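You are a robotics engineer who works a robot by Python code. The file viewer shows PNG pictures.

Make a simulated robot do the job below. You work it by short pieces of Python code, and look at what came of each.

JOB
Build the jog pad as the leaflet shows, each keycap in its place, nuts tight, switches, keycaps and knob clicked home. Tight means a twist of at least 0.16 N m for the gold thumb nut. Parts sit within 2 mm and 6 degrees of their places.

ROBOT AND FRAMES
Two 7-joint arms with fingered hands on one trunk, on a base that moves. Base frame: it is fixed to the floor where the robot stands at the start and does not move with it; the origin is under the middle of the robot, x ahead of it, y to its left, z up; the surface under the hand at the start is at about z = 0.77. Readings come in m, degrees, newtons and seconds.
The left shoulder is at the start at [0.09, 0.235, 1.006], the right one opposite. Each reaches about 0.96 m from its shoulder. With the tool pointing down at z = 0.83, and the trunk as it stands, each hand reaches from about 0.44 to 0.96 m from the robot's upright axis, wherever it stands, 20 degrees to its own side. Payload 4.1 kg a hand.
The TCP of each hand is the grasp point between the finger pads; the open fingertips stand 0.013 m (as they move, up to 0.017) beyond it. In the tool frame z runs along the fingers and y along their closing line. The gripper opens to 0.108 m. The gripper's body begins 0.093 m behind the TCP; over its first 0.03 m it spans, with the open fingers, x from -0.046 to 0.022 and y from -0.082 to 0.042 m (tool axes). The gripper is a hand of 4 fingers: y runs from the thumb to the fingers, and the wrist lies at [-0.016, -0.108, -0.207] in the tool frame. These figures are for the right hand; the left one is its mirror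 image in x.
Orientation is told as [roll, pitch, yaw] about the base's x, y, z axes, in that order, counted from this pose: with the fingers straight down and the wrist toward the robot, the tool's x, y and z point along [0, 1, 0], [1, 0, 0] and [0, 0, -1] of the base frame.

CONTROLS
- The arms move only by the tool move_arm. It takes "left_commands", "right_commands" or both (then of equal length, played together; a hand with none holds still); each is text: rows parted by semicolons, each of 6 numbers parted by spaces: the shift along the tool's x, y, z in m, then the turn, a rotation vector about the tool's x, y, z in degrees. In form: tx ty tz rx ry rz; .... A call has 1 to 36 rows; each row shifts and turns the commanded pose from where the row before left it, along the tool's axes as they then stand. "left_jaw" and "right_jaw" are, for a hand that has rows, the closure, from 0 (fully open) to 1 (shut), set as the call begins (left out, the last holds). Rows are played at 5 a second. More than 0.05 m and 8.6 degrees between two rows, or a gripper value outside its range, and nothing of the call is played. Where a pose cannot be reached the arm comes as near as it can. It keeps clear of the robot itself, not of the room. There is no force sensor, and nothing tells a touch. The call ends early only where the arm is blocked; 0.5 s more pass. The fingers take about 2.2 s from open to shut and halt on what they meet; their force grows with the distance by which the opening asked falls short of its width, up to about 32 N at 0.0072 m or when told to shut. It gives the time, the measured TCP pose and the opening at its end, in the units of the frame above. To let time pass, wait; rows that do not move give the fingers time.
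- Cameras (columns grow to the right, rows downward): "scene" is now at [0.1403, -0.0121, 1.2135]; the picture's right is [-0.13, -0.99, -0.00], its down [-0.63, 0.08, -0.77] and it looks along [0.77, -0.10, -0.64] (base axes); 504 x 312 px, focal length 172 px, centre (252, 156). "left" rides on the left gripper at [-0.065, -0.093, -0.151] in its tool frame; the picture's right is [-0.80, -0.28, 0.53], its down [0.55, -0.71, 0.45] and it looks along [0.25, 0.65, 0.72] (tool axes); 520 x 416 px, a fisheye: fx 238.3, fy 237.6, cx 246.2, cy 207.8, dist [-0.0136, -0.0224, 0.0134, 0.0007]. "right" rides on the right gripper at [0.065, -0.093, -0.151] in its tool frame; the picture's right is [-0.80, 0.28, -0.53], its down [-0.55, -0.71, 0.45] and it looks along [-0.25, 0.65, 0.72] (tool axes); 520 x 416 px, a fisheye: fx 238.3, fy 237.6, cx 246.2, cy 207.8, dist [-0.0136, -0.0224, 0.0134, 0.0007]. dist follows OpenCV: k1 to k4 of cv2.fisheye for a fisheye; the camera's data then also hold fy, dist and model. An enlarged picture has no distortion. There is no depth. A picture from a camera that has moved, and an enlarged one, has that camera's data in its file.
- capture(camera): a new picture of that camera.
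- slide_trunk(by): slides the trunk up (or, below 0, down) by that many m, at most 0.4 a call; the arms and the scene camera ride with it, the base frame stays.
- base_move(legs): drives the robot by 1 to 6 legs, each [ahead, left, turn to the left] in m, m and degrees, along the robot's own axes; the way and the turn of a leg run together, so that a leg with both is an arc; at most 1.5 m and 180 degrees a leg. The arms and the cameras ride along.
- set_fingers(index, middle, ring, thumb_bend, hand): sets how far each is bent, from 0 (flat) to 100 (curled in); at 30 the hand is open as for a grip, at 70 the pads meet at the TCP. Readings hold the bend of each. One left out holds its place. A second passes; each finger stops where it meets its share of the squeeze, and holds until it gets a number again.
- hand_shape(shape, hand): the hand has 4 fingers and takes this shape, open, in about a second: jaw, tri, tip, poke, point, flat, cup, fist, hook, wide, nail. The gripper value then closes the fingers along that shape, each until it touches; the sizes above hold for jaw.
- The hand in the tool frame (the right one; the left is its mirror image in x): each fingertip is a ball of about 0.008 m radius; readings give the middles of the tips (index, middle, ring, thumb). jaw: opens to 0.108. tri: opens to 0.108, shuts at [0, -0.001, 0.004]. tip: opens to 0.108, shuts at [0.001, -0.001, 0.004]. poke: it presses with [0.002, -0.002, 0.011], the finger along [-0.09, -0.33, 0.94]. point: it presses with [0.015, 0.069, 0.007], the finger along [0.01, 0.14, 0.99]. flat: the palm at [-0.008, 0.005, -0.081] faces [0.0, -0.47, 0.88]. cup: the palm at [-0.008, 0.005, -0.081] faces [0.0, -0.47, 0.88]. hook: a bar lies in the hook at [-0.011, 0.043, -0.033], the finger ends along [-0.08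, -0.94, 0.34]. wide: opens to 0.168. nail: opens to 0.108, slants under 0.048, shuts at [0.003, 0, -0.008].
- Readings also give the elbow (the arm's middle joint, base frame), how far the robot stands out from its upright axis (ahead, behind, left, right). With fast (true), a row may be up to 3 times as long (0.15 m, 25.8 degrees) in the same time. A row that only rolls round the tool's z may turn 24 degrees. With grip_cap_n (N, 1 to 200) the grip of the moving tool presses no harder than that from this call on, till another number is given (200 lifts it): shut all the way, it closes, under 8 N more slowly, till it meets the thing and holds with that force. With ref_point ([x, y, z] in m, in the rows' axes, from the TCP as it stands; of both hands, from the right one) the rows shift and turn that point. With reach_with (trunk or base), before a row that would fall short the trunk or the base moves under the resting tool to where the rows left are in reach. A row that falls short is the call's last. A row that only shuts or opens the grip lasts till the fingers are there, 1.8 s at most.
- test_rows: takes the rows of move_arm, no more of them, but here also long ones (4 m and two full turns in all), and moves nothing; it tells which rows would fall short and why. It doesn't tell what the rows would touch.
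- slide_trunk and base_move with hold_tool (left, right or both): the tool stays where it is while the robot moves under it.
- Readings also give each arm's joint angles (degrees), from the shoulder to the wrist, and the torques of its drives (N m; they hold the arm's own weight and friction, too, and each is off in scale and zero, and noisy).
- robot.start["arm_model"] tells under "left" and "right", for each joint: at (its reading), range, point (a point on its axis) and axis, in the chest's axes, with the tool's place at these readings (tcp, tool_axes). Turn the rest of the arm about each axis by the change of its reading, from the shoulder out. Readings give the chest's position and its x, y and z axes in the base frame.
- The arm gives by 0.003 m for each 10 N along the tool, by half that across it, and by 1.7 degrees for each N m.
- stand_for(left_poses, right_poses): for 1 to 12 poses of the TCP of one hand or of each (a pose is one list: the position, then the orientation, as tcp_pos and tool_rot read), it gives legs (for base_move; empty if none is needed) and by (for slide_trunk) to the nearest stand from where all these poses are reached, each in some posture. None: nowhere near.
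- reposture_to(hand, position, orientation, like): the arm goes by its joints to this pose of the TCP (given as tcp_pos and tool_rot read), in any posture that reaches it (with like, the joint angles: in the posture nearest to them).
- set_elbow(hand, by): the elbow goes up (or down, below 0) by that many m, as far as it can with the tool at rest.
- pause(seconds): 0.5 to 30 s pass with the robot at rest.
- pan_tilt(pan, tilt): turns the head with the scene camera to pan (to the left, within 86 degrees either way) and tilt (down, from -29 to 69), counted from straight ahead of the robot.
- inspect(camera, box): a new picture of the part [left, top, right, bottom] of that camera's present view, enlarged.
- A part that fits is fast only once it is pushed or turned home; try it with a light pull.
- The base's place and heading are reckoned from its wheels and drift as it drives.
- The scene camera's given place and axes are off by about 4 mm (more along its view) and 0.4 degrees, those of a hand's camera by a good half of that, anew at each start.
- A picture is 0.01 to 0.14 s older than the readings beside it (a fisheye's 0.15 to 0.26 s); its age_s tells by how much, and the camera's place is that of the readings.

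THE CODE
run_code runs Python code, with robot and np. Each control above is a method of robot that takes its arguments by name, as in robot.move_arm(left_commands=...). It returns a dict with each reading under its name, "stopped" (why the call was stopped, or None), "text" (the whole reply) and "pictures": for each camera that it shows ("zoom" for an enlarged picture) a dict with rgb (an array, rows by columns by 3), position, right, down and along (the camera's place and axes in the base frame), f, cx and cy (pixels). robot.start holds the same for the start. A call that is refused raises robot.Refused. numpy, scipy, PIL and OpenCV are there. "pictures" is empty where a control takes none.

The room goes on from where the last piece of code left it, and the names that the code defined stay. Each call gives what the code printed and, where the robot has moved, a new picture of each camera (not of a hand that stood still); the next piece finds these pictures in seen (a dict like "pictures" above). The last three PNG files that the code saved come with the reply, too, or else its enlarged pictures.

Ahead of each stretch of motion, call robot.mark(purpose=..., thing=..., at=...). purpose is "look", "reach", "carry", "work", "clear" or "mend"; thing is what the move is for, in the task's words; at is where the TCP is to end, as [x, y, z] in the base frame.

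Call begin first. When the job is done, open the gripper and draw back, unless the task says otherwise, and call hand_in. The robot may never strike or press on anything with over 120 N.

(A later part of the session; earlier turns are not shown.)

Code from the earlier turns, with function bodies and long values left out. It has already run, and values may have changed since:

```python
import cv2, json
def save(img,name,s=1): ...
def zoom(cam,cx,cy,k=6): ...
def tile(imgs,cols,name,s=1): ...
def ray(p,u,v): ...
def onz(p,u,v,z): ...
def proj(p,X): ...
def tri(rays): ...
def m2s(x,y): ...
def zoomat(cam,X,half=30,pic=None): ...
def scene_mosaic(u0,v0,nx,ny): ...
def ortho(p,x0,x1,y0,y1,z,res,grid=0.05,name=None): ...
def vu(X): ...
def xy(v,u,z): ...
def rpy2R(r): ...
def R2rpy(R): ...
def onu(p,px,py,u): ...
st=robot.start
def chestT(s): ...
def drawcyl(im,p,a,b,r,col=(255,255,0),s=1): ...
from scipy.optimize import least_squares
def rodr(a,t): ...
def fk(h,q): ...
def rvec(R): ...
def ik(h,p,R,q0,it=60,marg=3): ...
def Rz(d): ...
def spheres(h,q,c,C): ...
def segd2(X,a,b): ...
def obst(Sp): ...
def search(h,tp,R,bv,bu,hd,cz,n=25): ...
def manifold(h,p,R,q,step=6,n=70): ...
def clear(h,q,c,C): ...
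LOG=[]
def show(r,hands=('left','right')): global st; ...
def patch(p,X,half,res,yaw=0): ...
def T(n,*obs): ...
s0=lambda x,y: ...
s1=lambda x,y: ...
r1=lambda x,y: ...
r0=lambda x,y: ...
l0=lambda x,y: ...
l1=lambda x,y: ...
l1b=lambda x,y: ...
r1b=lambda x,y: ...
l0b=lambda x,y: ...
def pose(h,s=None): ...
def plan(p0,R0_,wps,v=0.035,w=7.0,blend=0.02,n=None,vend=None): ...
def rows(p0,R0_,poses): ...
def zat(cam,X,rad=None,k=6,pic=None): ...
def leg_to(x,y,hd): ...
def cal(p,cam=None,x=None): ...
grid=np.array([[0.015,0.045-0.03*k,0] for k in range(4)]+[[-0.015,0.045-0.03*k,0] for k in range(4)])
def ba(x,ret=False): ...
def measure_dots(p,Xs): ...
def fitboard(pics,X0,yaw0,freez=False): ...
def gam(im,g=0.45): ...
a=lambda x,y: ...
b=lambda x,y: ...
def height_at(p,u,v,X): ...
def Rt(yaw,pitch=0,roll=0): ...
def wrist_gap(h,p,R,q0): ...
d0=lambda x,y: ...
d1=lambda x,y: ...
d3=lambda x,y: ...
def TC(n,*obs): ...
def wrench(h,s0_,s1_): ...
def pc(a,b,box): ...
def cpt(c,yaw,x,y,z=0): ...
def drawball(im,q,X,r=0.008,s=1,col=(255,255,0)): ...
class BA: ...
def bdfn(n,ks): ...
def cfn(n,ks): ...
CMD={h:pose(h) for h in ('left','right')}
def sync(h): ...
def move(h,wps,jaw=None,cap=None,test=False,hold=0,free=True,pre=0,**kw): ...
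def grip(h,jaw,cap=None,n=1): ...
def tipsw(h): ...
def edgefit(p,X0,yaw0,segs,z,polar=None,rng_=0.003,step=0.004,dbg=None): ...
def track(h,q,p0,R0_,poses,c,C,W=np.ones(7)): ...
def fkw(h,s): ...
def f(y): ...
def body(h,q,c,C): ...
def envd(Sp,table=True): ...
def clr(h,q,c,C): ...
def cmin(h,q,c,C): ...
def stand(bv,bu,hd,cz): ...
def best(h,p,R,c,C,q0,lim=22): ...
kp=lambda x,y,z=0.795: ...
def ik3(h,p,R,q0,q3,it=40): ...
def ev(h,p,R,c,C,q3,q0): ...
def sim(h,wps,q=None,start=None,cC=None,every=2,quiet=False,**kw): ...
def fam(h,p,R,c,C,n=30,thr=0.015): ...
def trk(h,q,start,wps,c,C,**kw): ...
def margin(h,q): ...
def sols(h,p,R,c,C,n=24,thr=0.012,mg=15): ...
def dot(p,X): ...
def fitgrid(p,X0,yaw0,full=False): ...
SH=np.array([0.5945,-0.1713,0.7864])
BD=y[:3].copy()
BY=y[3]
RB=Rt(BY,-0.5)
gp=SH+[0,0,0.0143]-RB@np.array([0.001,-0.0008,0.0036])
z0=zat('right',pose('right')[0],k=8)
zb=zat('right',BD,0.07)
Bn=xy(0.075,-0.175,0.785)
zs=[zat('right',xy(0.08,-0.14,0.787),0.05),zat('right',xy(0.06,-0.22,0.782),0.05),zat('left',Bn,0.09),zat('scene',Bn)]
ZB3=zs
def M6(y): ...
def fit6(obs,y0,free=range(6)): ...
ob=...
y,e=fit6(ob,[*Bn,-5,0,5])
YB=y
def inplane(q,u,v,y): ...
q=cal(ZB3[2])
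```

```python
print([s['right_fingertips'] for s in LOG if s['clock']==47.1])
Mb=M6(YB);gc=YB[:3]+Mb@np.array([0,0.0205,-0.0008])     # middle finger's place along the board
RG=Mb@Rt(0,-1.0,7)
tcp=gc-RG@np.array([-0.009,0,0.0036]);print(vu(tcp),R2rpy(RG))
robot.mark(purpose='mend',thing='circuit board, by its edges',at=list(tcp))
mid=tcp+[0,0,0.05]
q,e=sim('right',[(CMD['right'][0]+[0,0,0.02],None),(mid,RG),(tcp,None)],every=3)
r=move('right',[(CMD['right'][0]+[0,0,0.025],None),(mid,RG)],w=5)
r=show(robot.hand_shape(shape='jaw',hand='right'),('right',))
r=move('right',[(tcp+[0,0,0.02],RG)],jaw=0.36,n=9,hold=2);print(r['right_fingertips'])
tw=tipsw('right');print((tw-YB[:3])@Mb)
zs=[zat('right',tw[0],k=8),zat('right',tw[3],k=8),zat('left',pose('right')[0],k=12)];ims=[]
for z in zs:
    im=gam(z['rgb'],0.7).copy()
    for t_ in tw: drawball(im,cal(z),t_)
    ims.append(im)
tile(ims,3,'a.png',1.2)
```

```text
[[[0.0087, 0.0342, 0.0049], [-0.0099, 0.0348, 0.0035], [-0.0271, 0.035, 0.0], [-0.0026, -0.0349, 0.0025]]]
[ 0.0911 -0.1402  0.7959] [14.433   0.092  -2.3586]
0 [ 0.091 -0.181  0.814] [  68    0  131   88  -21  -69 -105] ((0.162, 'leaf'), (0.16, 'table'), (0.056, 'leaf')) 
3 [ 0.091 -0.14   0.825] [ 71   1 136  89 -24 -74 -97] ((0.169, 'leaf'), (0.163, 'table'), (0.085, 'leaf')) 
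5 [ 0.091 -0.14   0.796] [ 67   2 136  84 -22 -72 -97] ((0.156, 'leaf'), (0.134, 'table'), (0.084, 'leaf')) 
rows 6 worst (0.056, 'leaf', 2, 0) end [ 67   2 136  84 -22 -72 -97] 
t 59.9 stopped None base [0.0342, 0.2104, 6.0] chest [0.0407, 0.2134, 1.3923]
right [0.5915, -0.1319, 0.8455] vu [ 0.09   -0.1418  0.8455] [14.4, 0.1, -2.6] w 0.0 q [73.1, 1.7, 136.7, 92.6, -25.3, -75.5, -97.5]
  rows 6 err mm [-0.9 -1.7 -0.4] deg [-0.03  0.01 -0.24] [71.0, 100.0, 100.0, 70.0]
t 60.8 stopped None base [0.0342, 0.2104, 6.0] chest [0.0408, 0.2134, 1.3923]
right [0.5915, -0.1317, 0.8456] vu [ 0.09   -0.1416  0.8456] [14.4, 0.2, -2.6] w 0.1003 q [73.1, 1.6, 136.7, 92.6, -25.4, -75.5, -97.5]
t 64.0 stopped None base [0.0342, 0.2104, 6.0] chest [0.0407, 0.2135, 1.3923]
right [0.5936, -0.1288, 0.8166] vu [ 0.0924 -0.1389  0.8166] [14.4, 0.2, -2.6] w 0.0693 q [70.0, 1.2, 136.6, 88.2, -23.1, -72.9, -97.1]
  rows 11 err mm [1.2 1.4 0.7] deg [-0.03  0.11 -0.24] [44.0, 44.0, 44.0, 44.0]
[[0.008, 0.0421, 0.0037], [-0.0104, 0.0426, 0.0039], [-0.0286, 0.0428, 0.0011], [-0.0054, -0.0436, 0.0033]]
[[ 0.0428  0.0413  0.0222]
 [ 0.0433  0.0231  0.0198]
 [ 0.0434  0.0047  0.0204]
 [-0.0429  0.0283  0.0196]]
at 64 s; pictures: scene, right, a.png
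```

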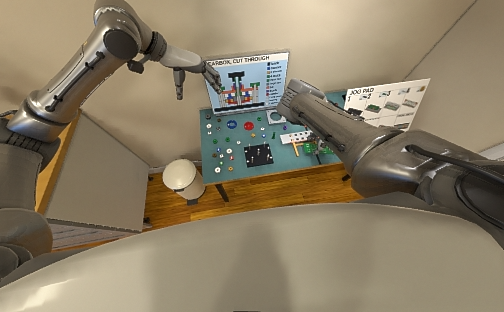

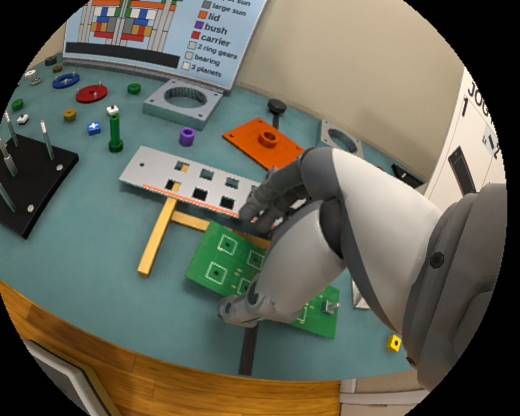

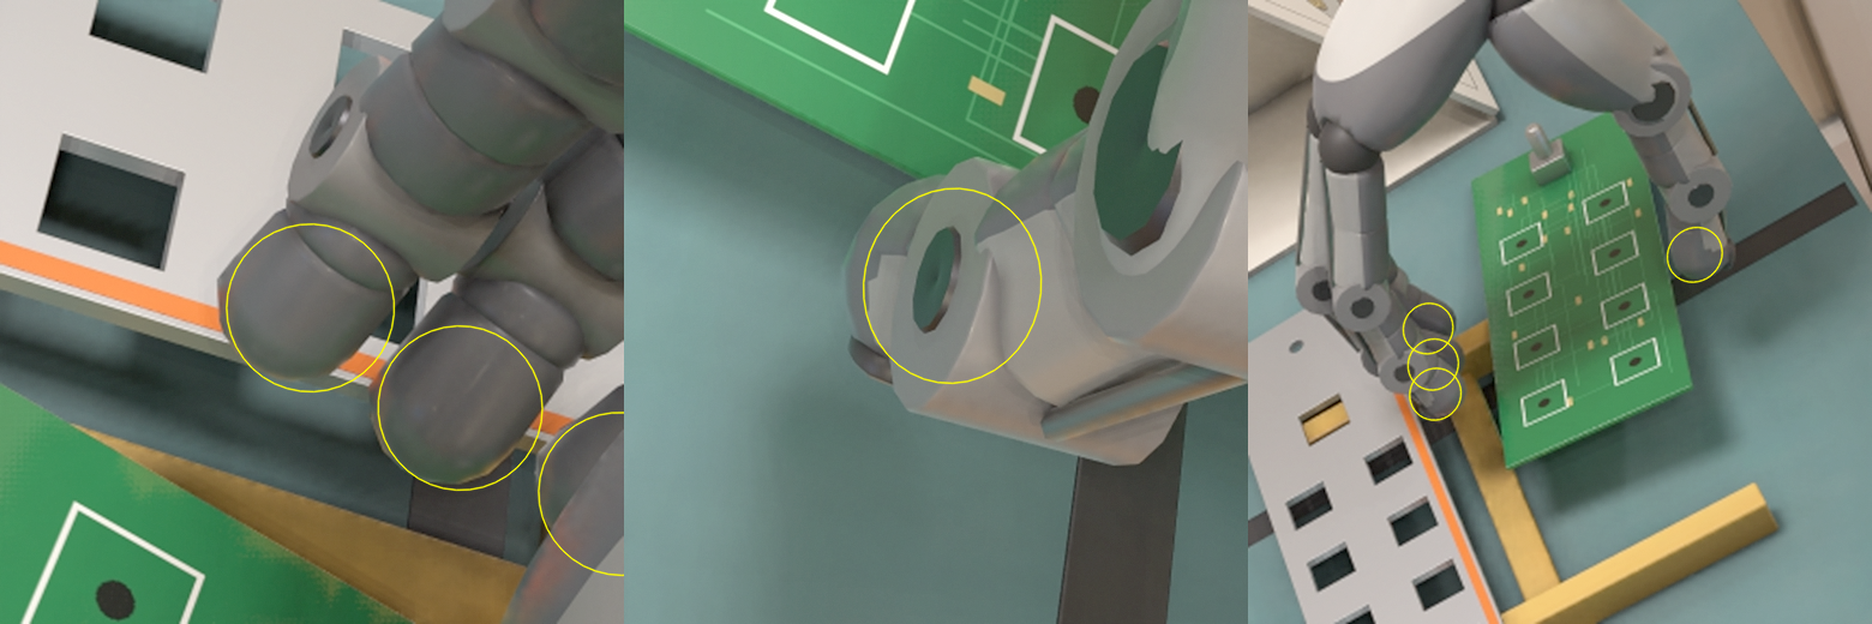

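```python
RG=Mb@Rt(0,-0.9,5.5);gc=YB[:3]+Mb@np.array([-0.0005,0.022,-0.0012]);tcp=gc-RG@np.array([-0.0102,0,0.0037])
r=move('right',[(tcp,RG)],n=4);print((tipsw('right')-YB[:3])@Mb)
z0=zat('left',pose('right')[0],k=12)
d=(tipsw('right')-YB[:3])@Mb
if abs(d[[1,3],2].mean()+0.001)<0.0015:
    r=grip('right',1.0,cap=7,n=3);print((tipsw('right')-YB[:3])@Mb)
tw=tipsw('right')
zs=[z0,zat('left',pose('right')[0],k=12),zat('right',tw[0],k=8),zat('right',tw[3],k=8)]
tile([gam(z['rgb'],0.7) for z in zs],2,'a.png',1.4)
```

```text
t 65.3 stopped None base [0.0342, 0.2104, 6.0] chest [0.0415, 0.2148, 1.3938]
right [0.5913, -0.1276, 0.7961] vu [ 0.0903 -0.1375  0.7961] [13.1, 0.4, -2.1] w 0.0692 q [68.0, 1.0, 137.0, 85.3, -21.8, -70.2, -98.4]
  rows 4 err mm [-0.8 -0.3  0.3] deg [0.17 0.2  0.24] [44.0, 44.0, 44.0, 44.0]
[[ 0.0408  0.04    0.0013]
 [ 0.0414  0.0217 -0.0007]
 [ 0.0416  0.0034  0.0003]
 [-0.0449  0.0263 -0.0006]]
t 66.8 stopped None base [0.0342, 0.2104, 6.0] chest [0.0415, 0.2147, 1.3938]
right [0.5913, -0.1277, 0.796] vu [ 0.0902 -0.1376  0.796 ] [13.1, 0.4, -2.1] w 0.0477 q [68.1, 1.0, 137.0, 85.3, -21.8, -70.2, -98.4]
   [53.0, 52.0, 51.0, 53.0] [[0.0086, 0.0317, 0.0047], [-0.0091, 0.0319, 0.0038], [-0.0265, 0.0341, 0.0006], [-0.0026, -0.028, 0.0026]]
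[[ 0.0304  0.0406  0.0002]
 [ 0.0307  0.0229 -0.0007]
 [ 0.0329  0.0053  0.0008]
 [-0.0293  0.029   0.0005]]
at 67 s; pictures: scene, right, a.png
```

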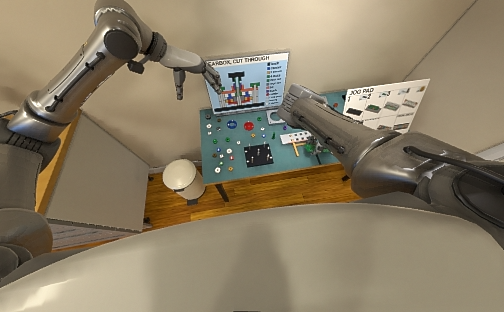

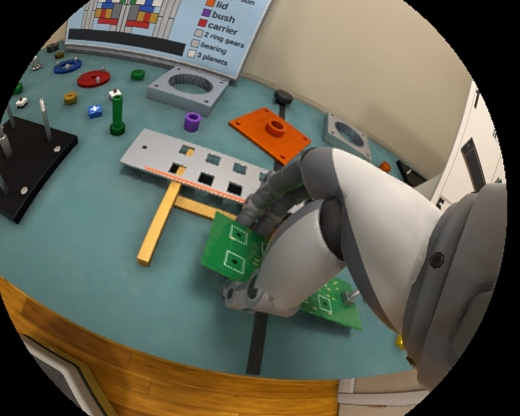

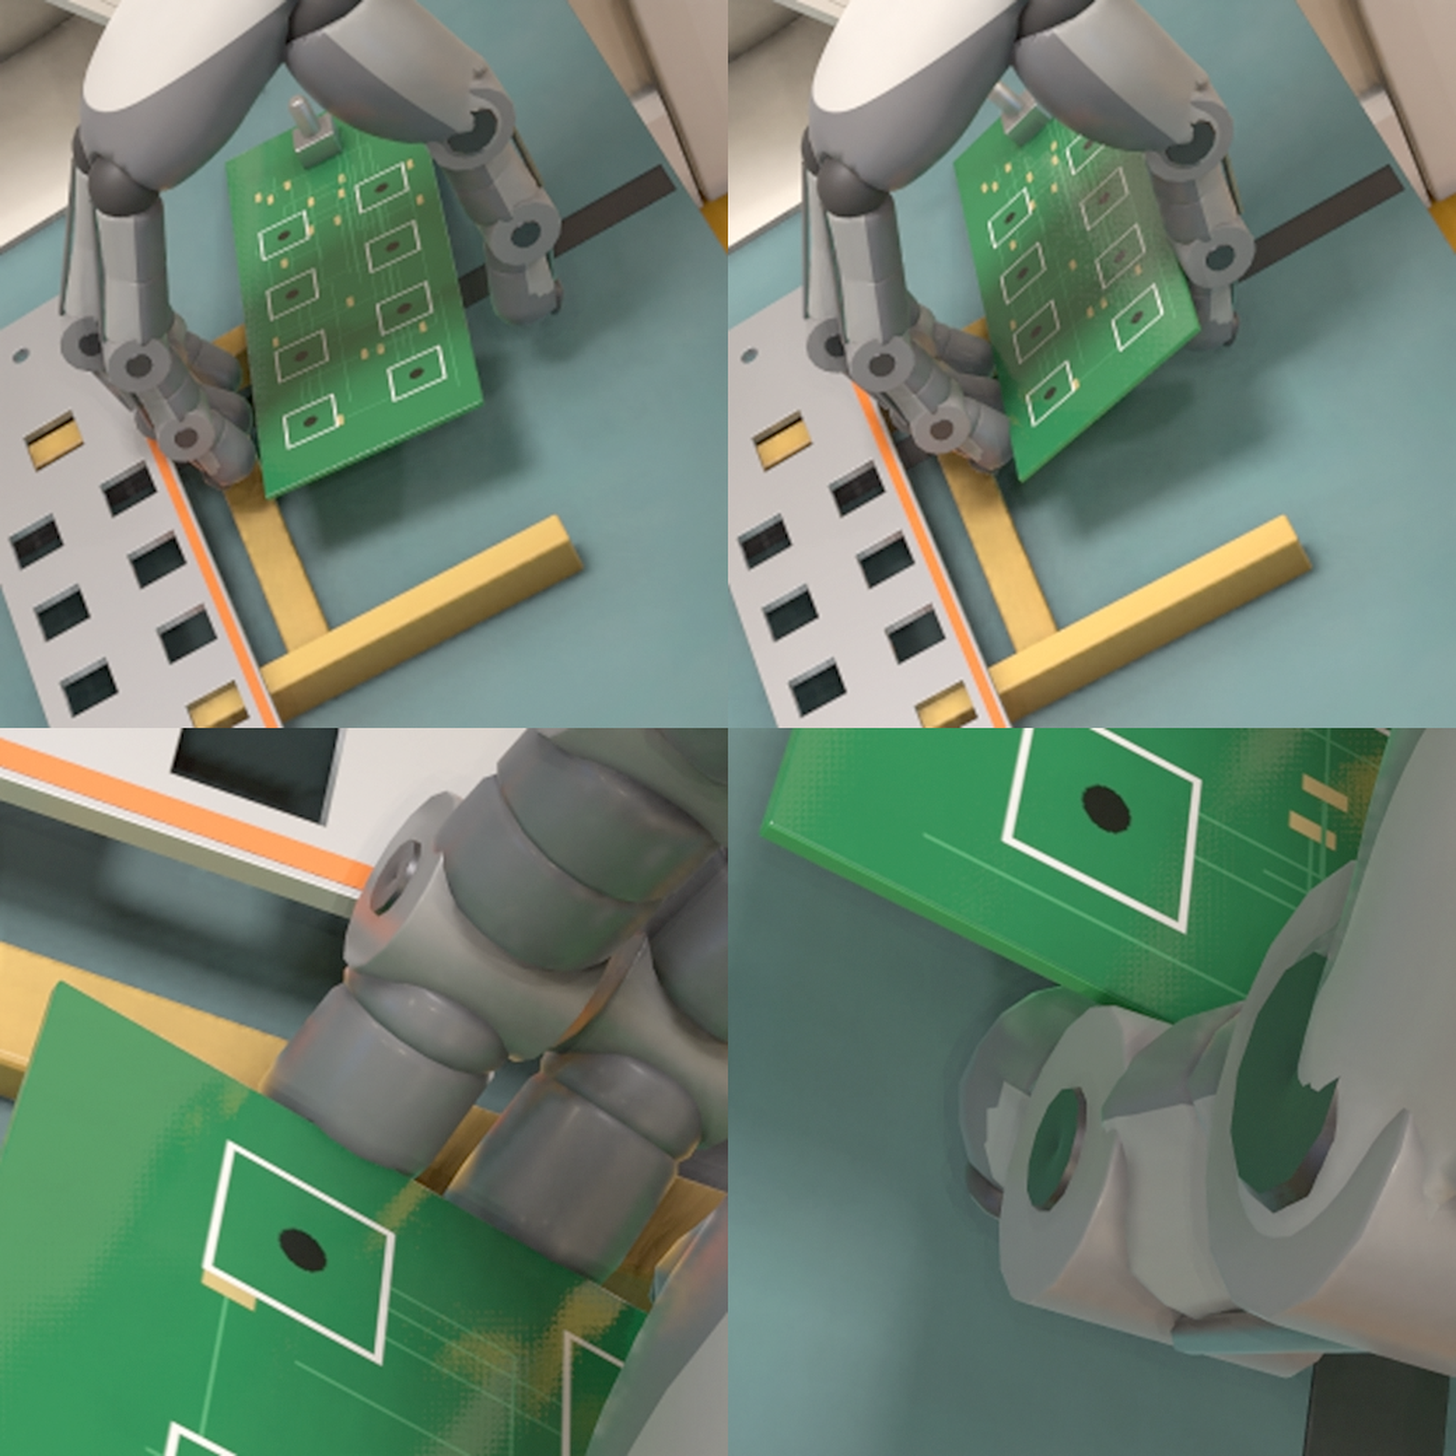

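```python
ql=cal(zs[1]);qa=cal(zs[2]);qb=cal(zs[3])
Pc=lambda x,y:[x,y,0]
ob=[(ql,(np.array([(1050,394),(1037,330),(1023,272),(1010,218),(1137,317),(1120,257),(1104,200)])-[728,0])/1.4,grid[[0,1,2,3,4,5,6]]),
    (qa,(np.array([(302,1250),(60,981)])-[0,728])/1.4,[grid[0],Pc(0.03,0.0677)]),(qb,(np.array([(1106,808),(765,822)])-[728,728])/1.4,[grid[4],Pc(-0.03,0.0677)])]
y,e=fit6(ob,YB+[0,0,0.01,0,18,0]);print(y,e);YB2=y
p,R=pose('right')
for P in [(0.03,0.04),(0.03,0.022),(0.03,0.005),(-0.03,0.028),(0.03,-0.0975),(-0.03,-0.0975)]:
    X=y[:3]+M6(y)@np.r_[P,0];print(P,vu(X),'tool',R.T@(X-p))
print(st['right_fingertips'])
r=show(robot.pause(seconds=0.5),('right',));print(r['right_fingertips'])
z=zat('scene',p);save(z['rgb'],'a.png',2)
```

```text
[ 0.5874 -0.1625  0.8001  4.0746 19.2527 10.505 ] [ 0.46  0.03 -0.01  0.56 -0.    0.34 -0.07 -0.17  0.33  0.25  0.21 -0.14  0.06 -0.46  0.05 -0.23  0.08 -0.19  0.11 -0.16  0.41  0.04]
(0.03, 0.04) [ 0.1148 -0.1335  0.7971] tool [0.0075 0.0237 0.0005]
(0.03, 0.022) [ 0.1131 -0.1512  0.794 ] tool [-0.0104  0.0246 -0.0005]
(0.03, 0.005) [ 0.1116 -0.1679  0.791 ] tool [-0.0274  0.0254 -0.0015]
(-0.03, 0.028) [ 0.0571 -0.1435  0.8148] tool [-0.006  -0.0322 -0.0204]
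(0.03, -0.0975) [ 0.1023 -0.2684  0.7734] tool [-0.1296  0.0302 -0.0072]
(-0.03, -0.0975) [ 0.0457 -0.2666  0.7932] tool [-0.1311 -0.0262 -0.0274]
[[0.0086, 0.0317, 0.0047], [-0.0091, 0.0319, 0.0038], [-0.0265, 0.0341, 0.0006], [-0.0026, -0.028, 0.0026]]
t 67.3 stopped None base [0.0342, 0.2104, 6.0] chest [0.0415, 0.2147, 1.3938]
right [0.5913, -0.1277, 0.7961] vu [ 0.0902 -0.1376  0.7961] [13.1, 0.4, -2.1] w 0.0368 q [68.1, 1.0, 137.0, 85.3, -21.8, -70.2, -98.4]
[[0.0077, 0.0224, 0.0032], [-0.0086, 0.0259, 0.0034], [-0.0272, 0.0337, -0.0001], [-0.0015, -0.0208, 0.0014]]
at 67 s; pictures: scene, right, a.png
```

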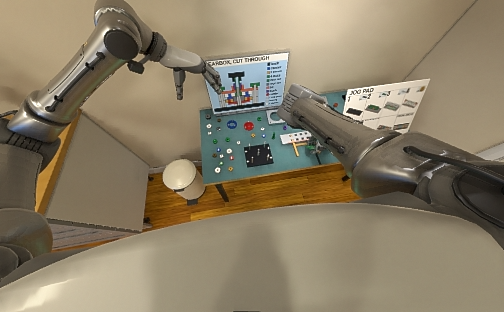

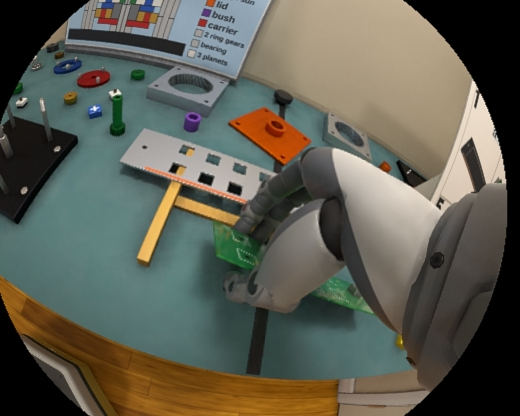

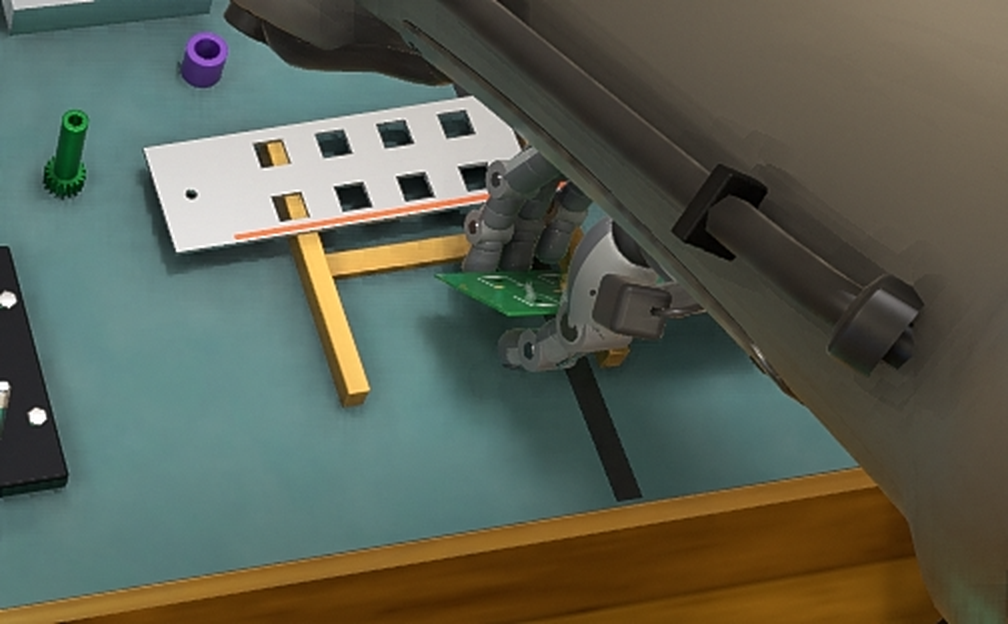

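```python
r=show(robot.pause(seconds=0.5),('right',));print(r['right_fingertips'],r['right_bend'])
p,R=pose('right')
zs=[zat('left',p,k=12),zat('right',p+[0,0.02,0],0.04),zat('right',xy(0.07,-0.24,0.79),0.05),zat('scene',p)]
tile([gam(z['rgb'],0.7) for z in zs],2,'a.png',1.5)
```

```text
t 67.8 stopped None base [0.0342, 0.2104, 6.0] chest [0.0415, 0.2147, 1.3938]
right [0.5913, -0.1277, 0.7961] vu [ 0.0902 -0.1376  0.7961] [13.1, 0.4, -2.1] w 0.0283 q [68.1, 1.0, 137.0, 85.3, -21.8, -70.2, -98.4]
[[0.008, 0.0181, 0.0035], [-0.0089, 0.0215, 0.0028], [-0.0272, 0.0316, 0.0], [0.0005, -0.0154, 0.0002]] [63.0, 61.0, 53.0, 61.0]
at 68 s; pictures: scene, right, a.png
```

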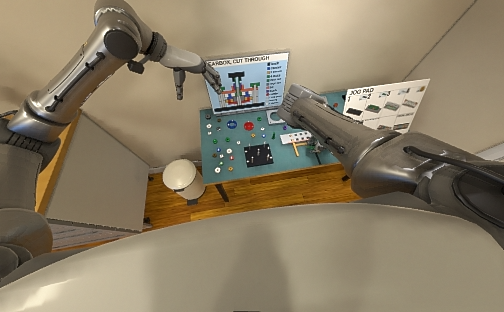

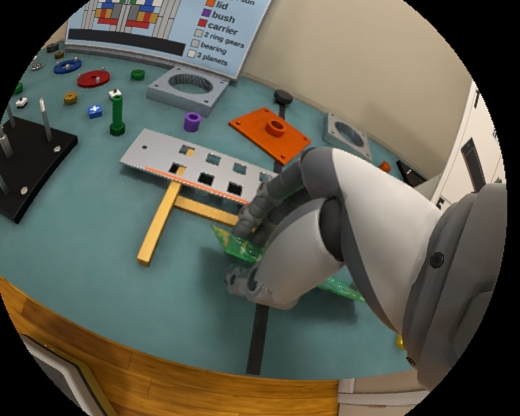

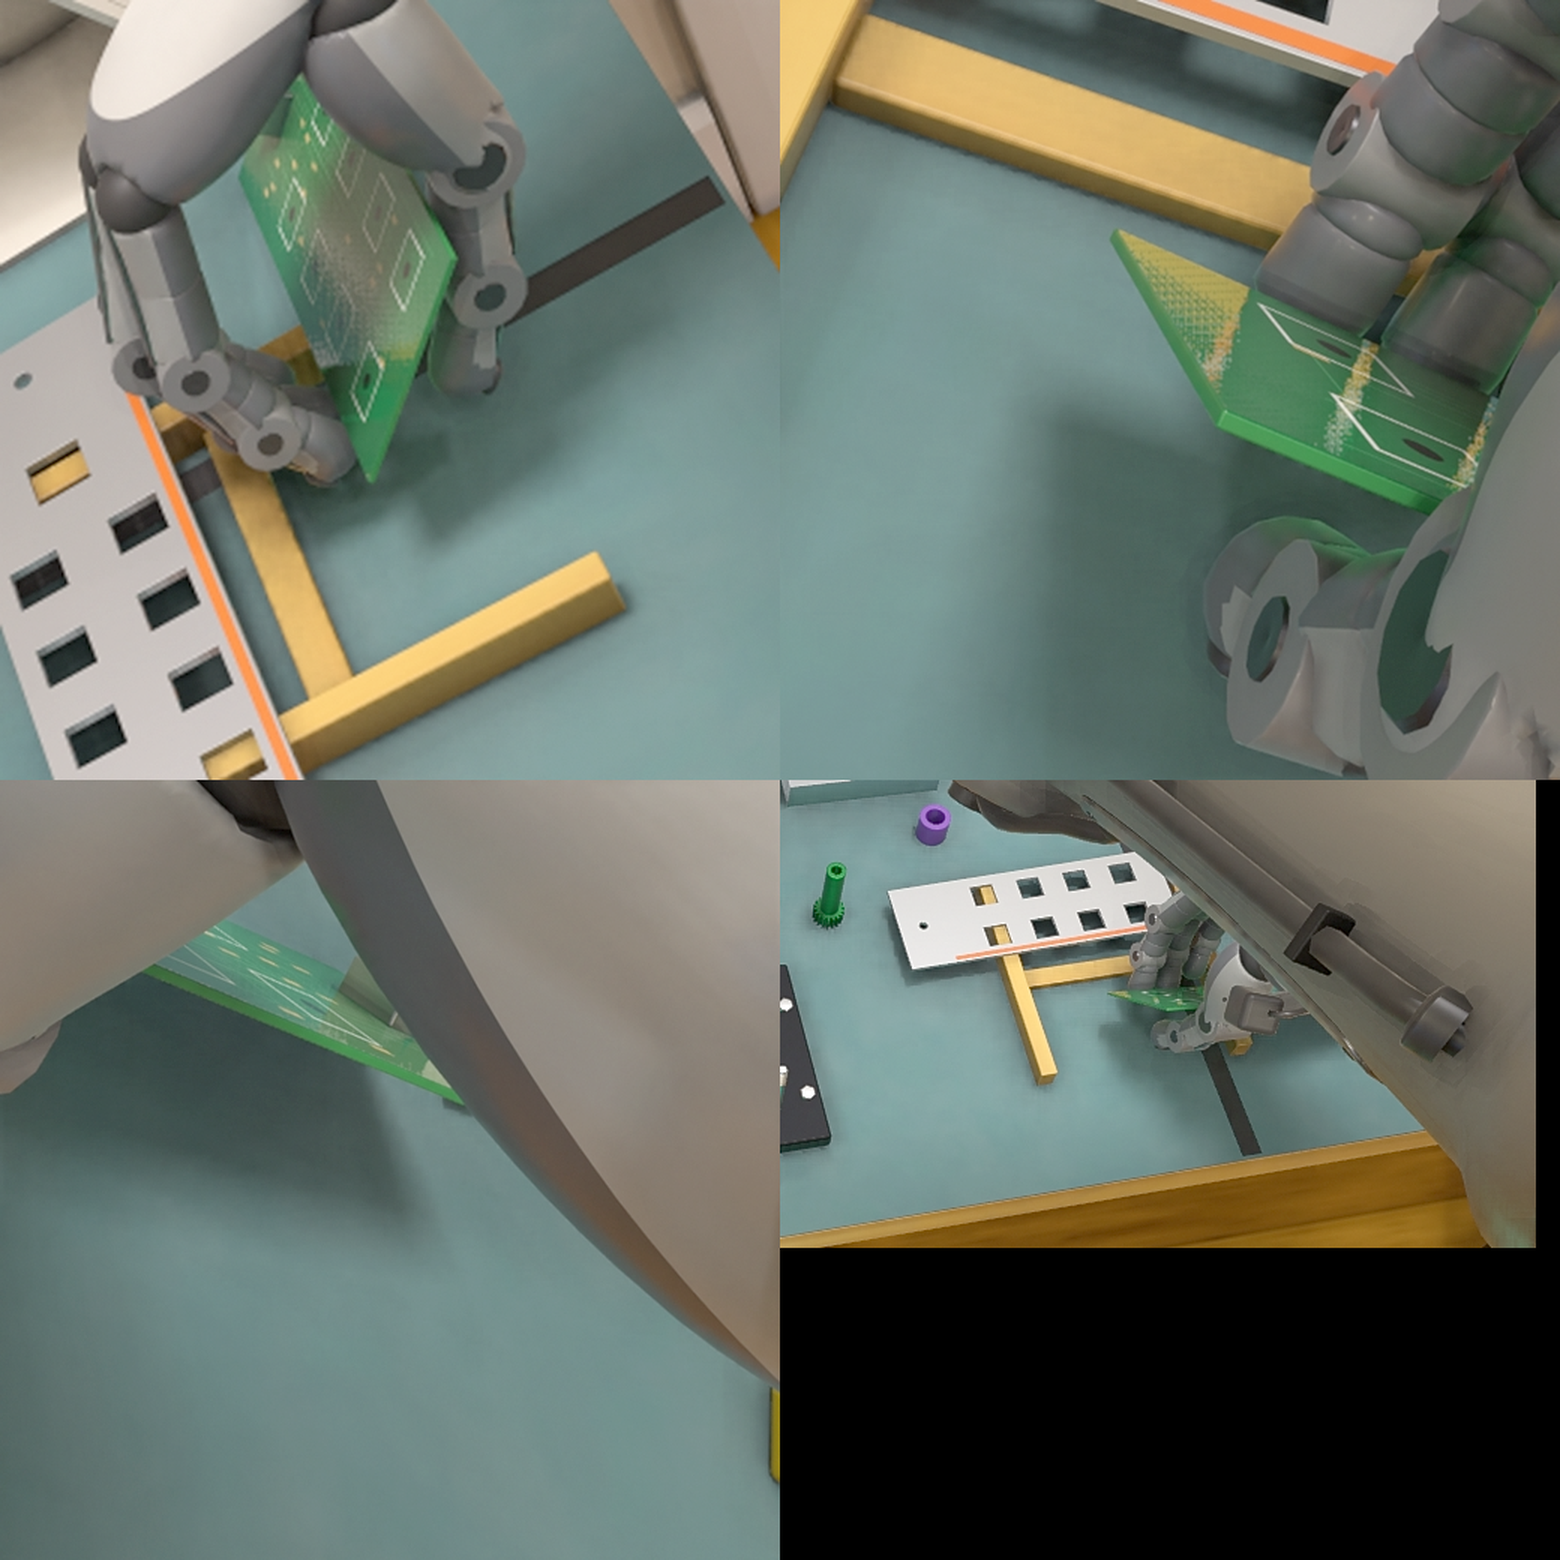

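```python
def fingers(h,i,m,rg,t):
    a={k:float(v) for k,v in zip(('index','middle','ring','thumb_bend'),(i,m,rg,t)) if v is not None}
    r=show(robot.set_fingers(hand=h,**a),(h,));print('  ',r[h+'_bend'],r[h+'_fingertips']);return r
r=fingers('right',46,46,46,50)
p,R=pose('right')
zs=[zat('left',p,k=12),zat('right',p+[0,0.02,0],0.04),zat('right',xy(0.07,-0.24,0.79),0.05),zat('scene',p)]
tile([gam(z['rgb'],0.7) for z in zs],2,'a.png',1.3)
```

```text
t 69.1 stopped None base [0.0342, 0.2104, 6.0] chest [0.0415, 0.2147, 1.3938]
right [0.5913, -0.1277, 0.7961] vu [ 0.0902 -0.1376  0.7961] [13.1, 0.4, -2.1] w 0.0508 q [68.1, 1.0, 137.0, 85.3, -21.8, -70.2, -98.4]
   [54.0, 53.0, 46.0, 51.0] [[0.0076, 0.0292, 0.0045], [-0.0103, 0.0301, 0.0039], [-0.0276, 0.0409, -0.0003], [-0.0035, -0.0346, 0.0029]]
at 70 s; pictures: scene, right, a.png
```

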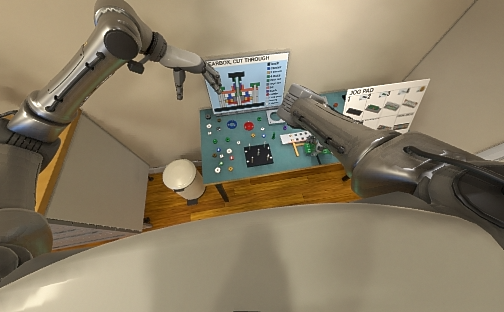

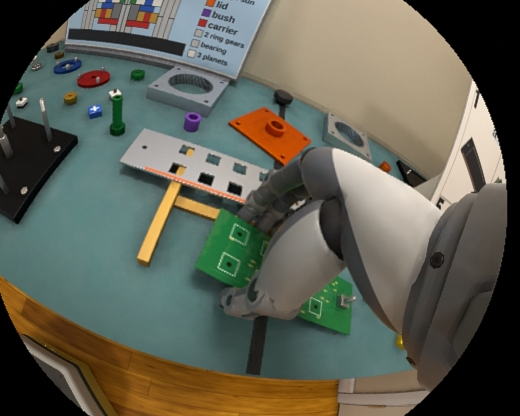

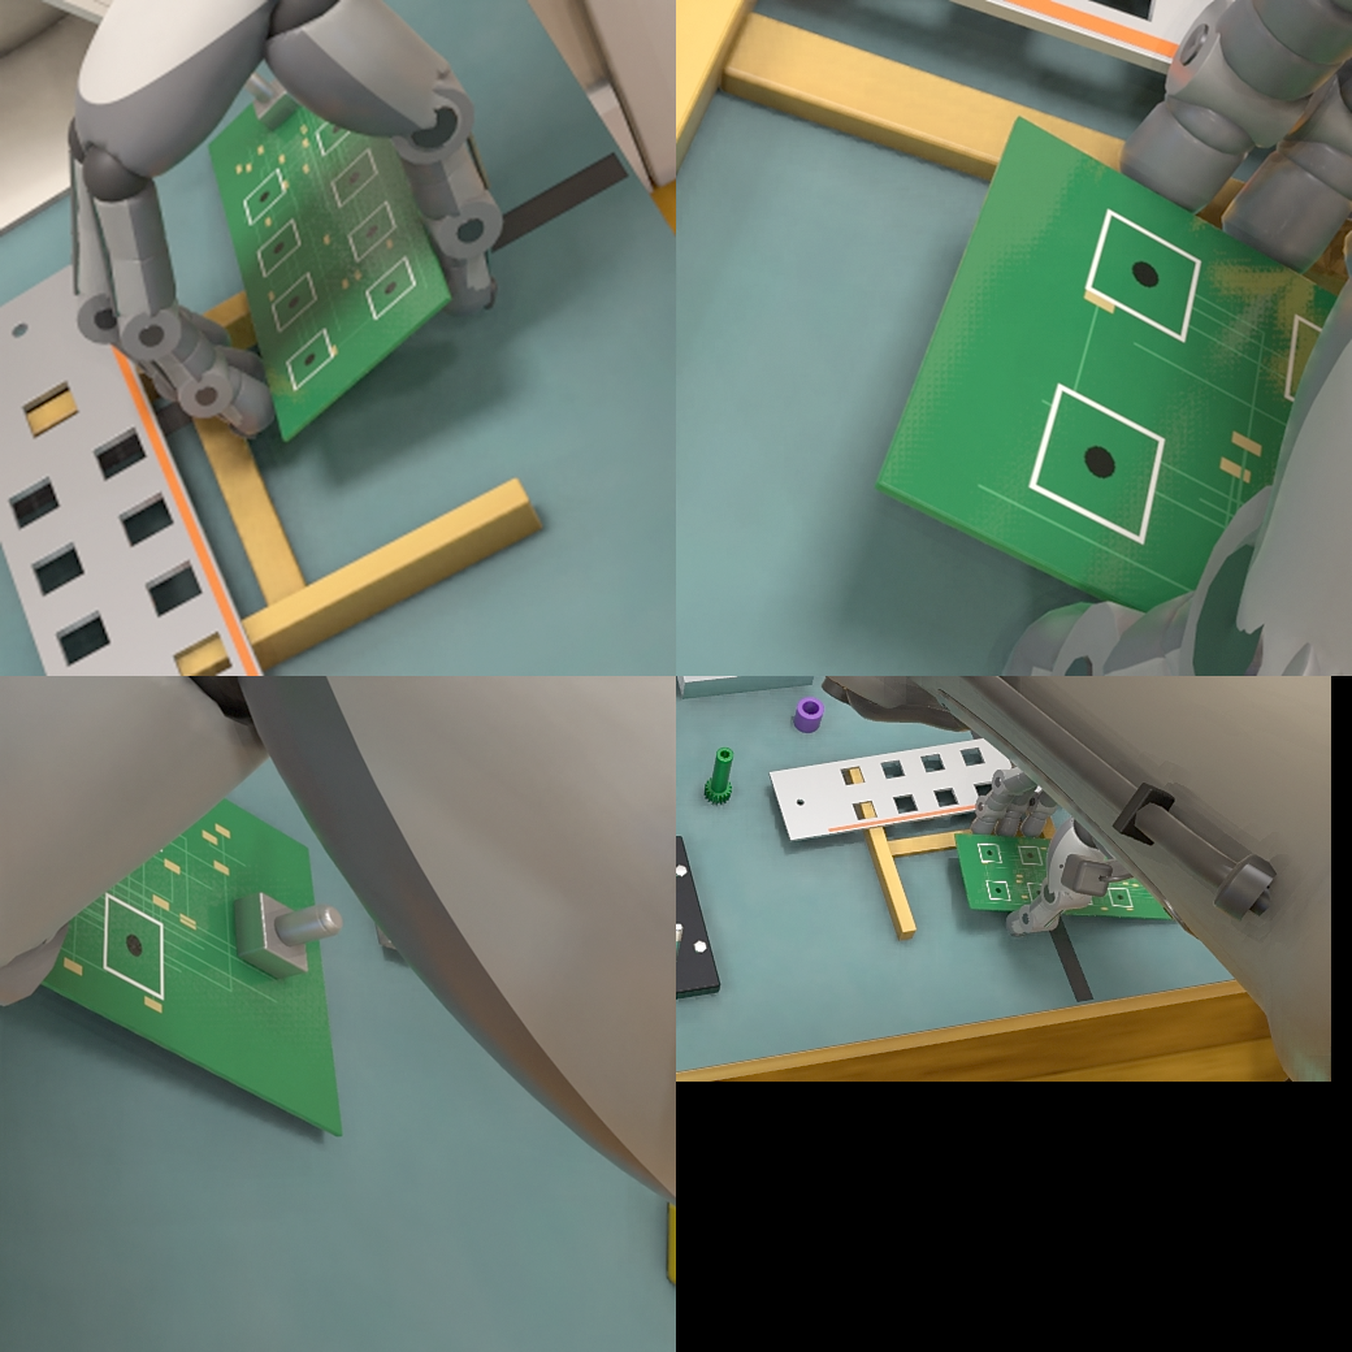

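```python
r=show(robot.pause(seconds=0.7),('right',));print(r['right_fingertips'],r['right_bend'])
def blobs(z,thr=70):
    """dark round dots on green"""
    f=z['rgb'].astype(float);g=f[...,1];bg=cv2.medianBlur(z['rgb'][...,1],41).astype(float);bgr=cv2.medianBlur(z['rgb'][...,0],41).astype(float)
    m=((g<0.72*bg)&(bg>bgr*1.15)&(np.abs(f[...,1]-f[...,0])<0.5*(bg-bgr))).astype(np.uint8);n,lab,stt,cen=cv2.connectedComponentsWithStats(m);out=[]
    for i in range(1,n):
        a=stt[i,4]
        if 12<a<1500:
            ys,xs=np.nonzero(lab==i);ev_=np.linalg.eigvalsh(np.cov(xs,ys));fill=a/(4*np.pi*np.sqrt(max(ev_[0]*ev_[1],1e-6)))
            if fill>0.93 and ev_[1]/max(ev_[0],1e-6)<7: out.append(cen[i]+0.5)
    return np.array(out).reshape(-1,2)
def board6(pics,y0,tol=(0.012,0.004,0.001)):
    y=np.array(y0,float);Bl=[blobs(z) for z in pics];Q=[cal(z) for z in pics]
    for t in tol:
        ob=[]
        for q,b in zip(Q,Bl):
            if not len(b):continue
            X=y[:3]+grid@M6(y).T;uv=proj(q,X);D=np.linalg.norm(uv[:,None]-b[None],axis=2)/q['f']*((X-q['position'])@q['along'])[:,None]
            ks=[k for k in range(8) if D[k].min()<t]
            if ks: ob.append((q,b[D[ks].argmin(1)],grid[ks]))
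        y,e=fit6(ob,y)
    return y,[len(o[1]) for o in ob],np.abs(e).max()
def boardpics():
    c=YB[:3];return [zat('right',c+M6(YB)@[0,0.035,0],0.04),zat('right',c+M6(YB)@[-0.01,-0.05,0],0.04)]
p,R=pose('right');zs=boardpics()+[zat('left',p,k=12),zat('scene',p)]
print(board6(zs[:2],YB+[-0.003,0,0,3,4,0]))
tile([gam(z['rgb'],0.7) for z in zs],2,'a.png',1.3)
```

```text
t 70.8 stopped None base [0.0342, 0.2104, 6.0] chest [0.0415, 0.2147, 1.3938]
right [0.5913, -0.1277, 0.7961] vu [ 0.0902 -0.1376  0.7961] [13.1, 0.4, -2.1] w 0.0612 q [68.1, 1.0, 137.0, 85.3, -21.8, -70.2, -98.4]
[[0.0087, 0.0402, 0.0054], [-0.01, 0.0396, 0.0044], [-0.0276, 0.0409, -0.0003], [-0.0037, -0.0361, 0.0029]] [46.0, 46.0, 46.0, 49.0]
(array([ 0.5902, -0.1628,  0.7886, -1.666 ,  1.391 ,  9.4392]), [2, 1], np.float64(0.0))
at 71 s; pictures: scene, a.png
```

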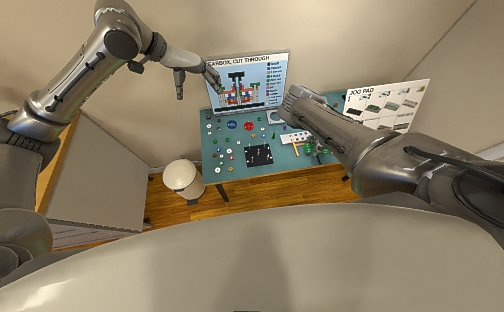

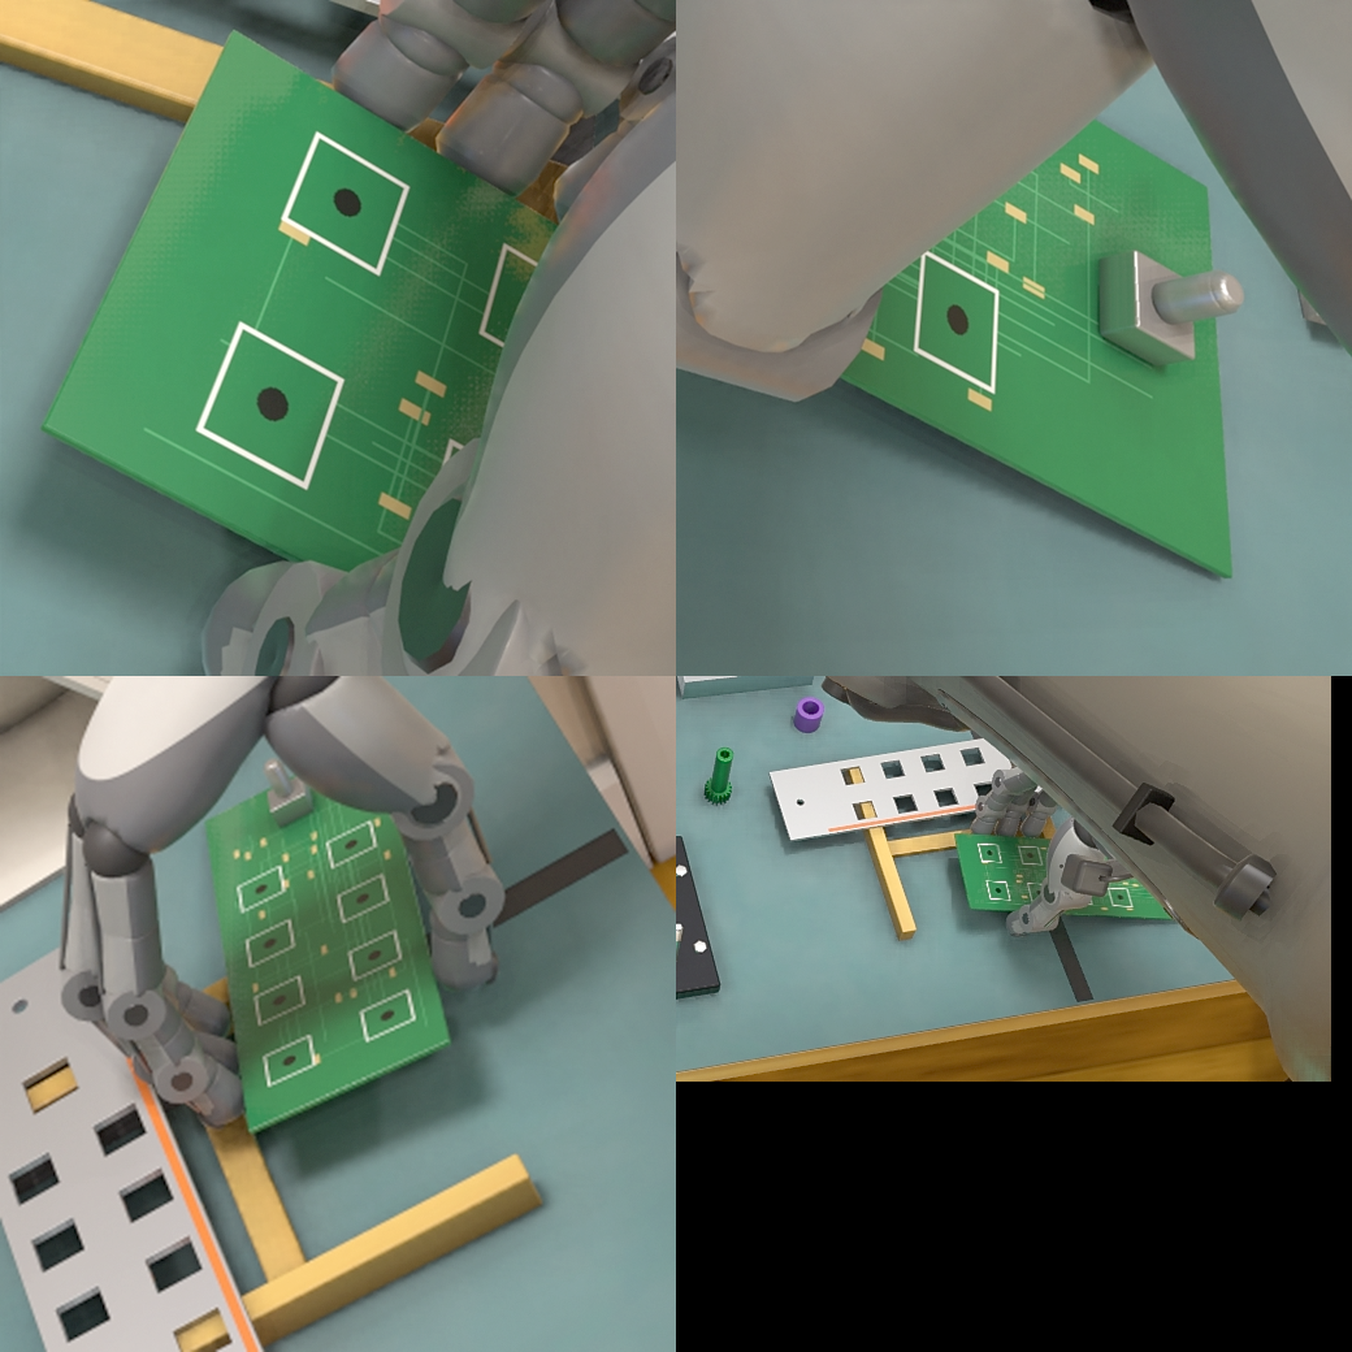

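```python
qa,qb,ql=cal(zs[0]),cal(zs[1]),cal(zs[2])
ob=[(qa,np.array([(347,202),(272,403),(233,31),(43,426)])/1.3,[grid[0],grid[4],Pc(0.03,0.0677),Pc(-0.03,0.0677)]),(qb,(np.array([(958,320),(1231,574),(1206,186)])-[676,0])/1.3,[grid[7],Pc(-0.03,-0.0977),Pc(0.03,-0.0977)])]
y,e=fit6(ob,YB);print(y,e);YB2=y
yl,e=fit6([(ql,(np.array([(290,1060),(279,1001),(270,943),(261,889),(387,1015),(374,956),(363,899),(351,845)])-[0,676])/1.3,grid)],YB);print(yl,e)
print((tipsw('right')-y[:3])@M6(y))
for P in [(0.03,-0.0975),(-0.03,-0.0975),(0.03,-0.01),(-0.03,-0.02)]: print(P,vu(y[:3]+M6(y)@np.r_[P,0]))
tw=tipsw('right');zz=[zat('right',tw[0],k=9),zat('right',tw[3],k=9),zat('left',p,k=14)];ims=[]
for z,s_ in zip(zz,(1.5,1.5,3)):
    im=cv2.resize(gam(z['rgb'],0.7),None,fx=s_,fy=s_,interpolation=cv2.INTER_CUBIC)
    for t_ in tw: drawball(im,cal(z),t_,s=s_)
    for sx in (0.03,-0.03):
        uv=proj(cal(z),[y[:3]+M6(y)@[sx,yy,0] for yy in (0.0677,0.0)])*s_;cv2.line(im,tuple(uv[0].astype(int)),tuple(uv[1].astype(int)),(255,0,0),1)
    ims.append(im if s_<2 else im[500:1280,300:1300])
tile(ims[:2],2,'a.png');save(ims[2],'b.png')
```

```text
[ 0.5904 -0.1627  0.7883 -1.6482  1.4467  9.3051] [-0.14  0.06 -0.06  0.07  0.17 -0.1   0.16  0.05 -0.19 -0.2   0.12  0.39 -0.06 -0.17]
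[ 0.5908 -0.1654  0.787  -1.5649  1.0682  9.2122] [-0.17  0.04  0.14 -0.24  0.01  0.09  0.02  0.06  0.03  0.14  0.13 -0.1  -0.18 -0.03 -0.01 -0.01]
[[ 0.0401  0.0446 -0.002 ]
 [ 0.0394  0.0259 -0.0022]
 [ 0.0405  0.008   0.0013]
 [-0.0363  0.0325 -0.0018]]
(0.03, -0.0975) [ 0.1025 -0.2716  0.7718]
(-0.03, -0.0975) [ 0.0431 -0.2637  0.7733]
(0.03, -0.01) [ 0.1142 -0.186   0.7859]
(-0.03, -0.02) [ 0.0534 -0.1879  0.7858]
at 71 s; pictures: a.png, b.png
```

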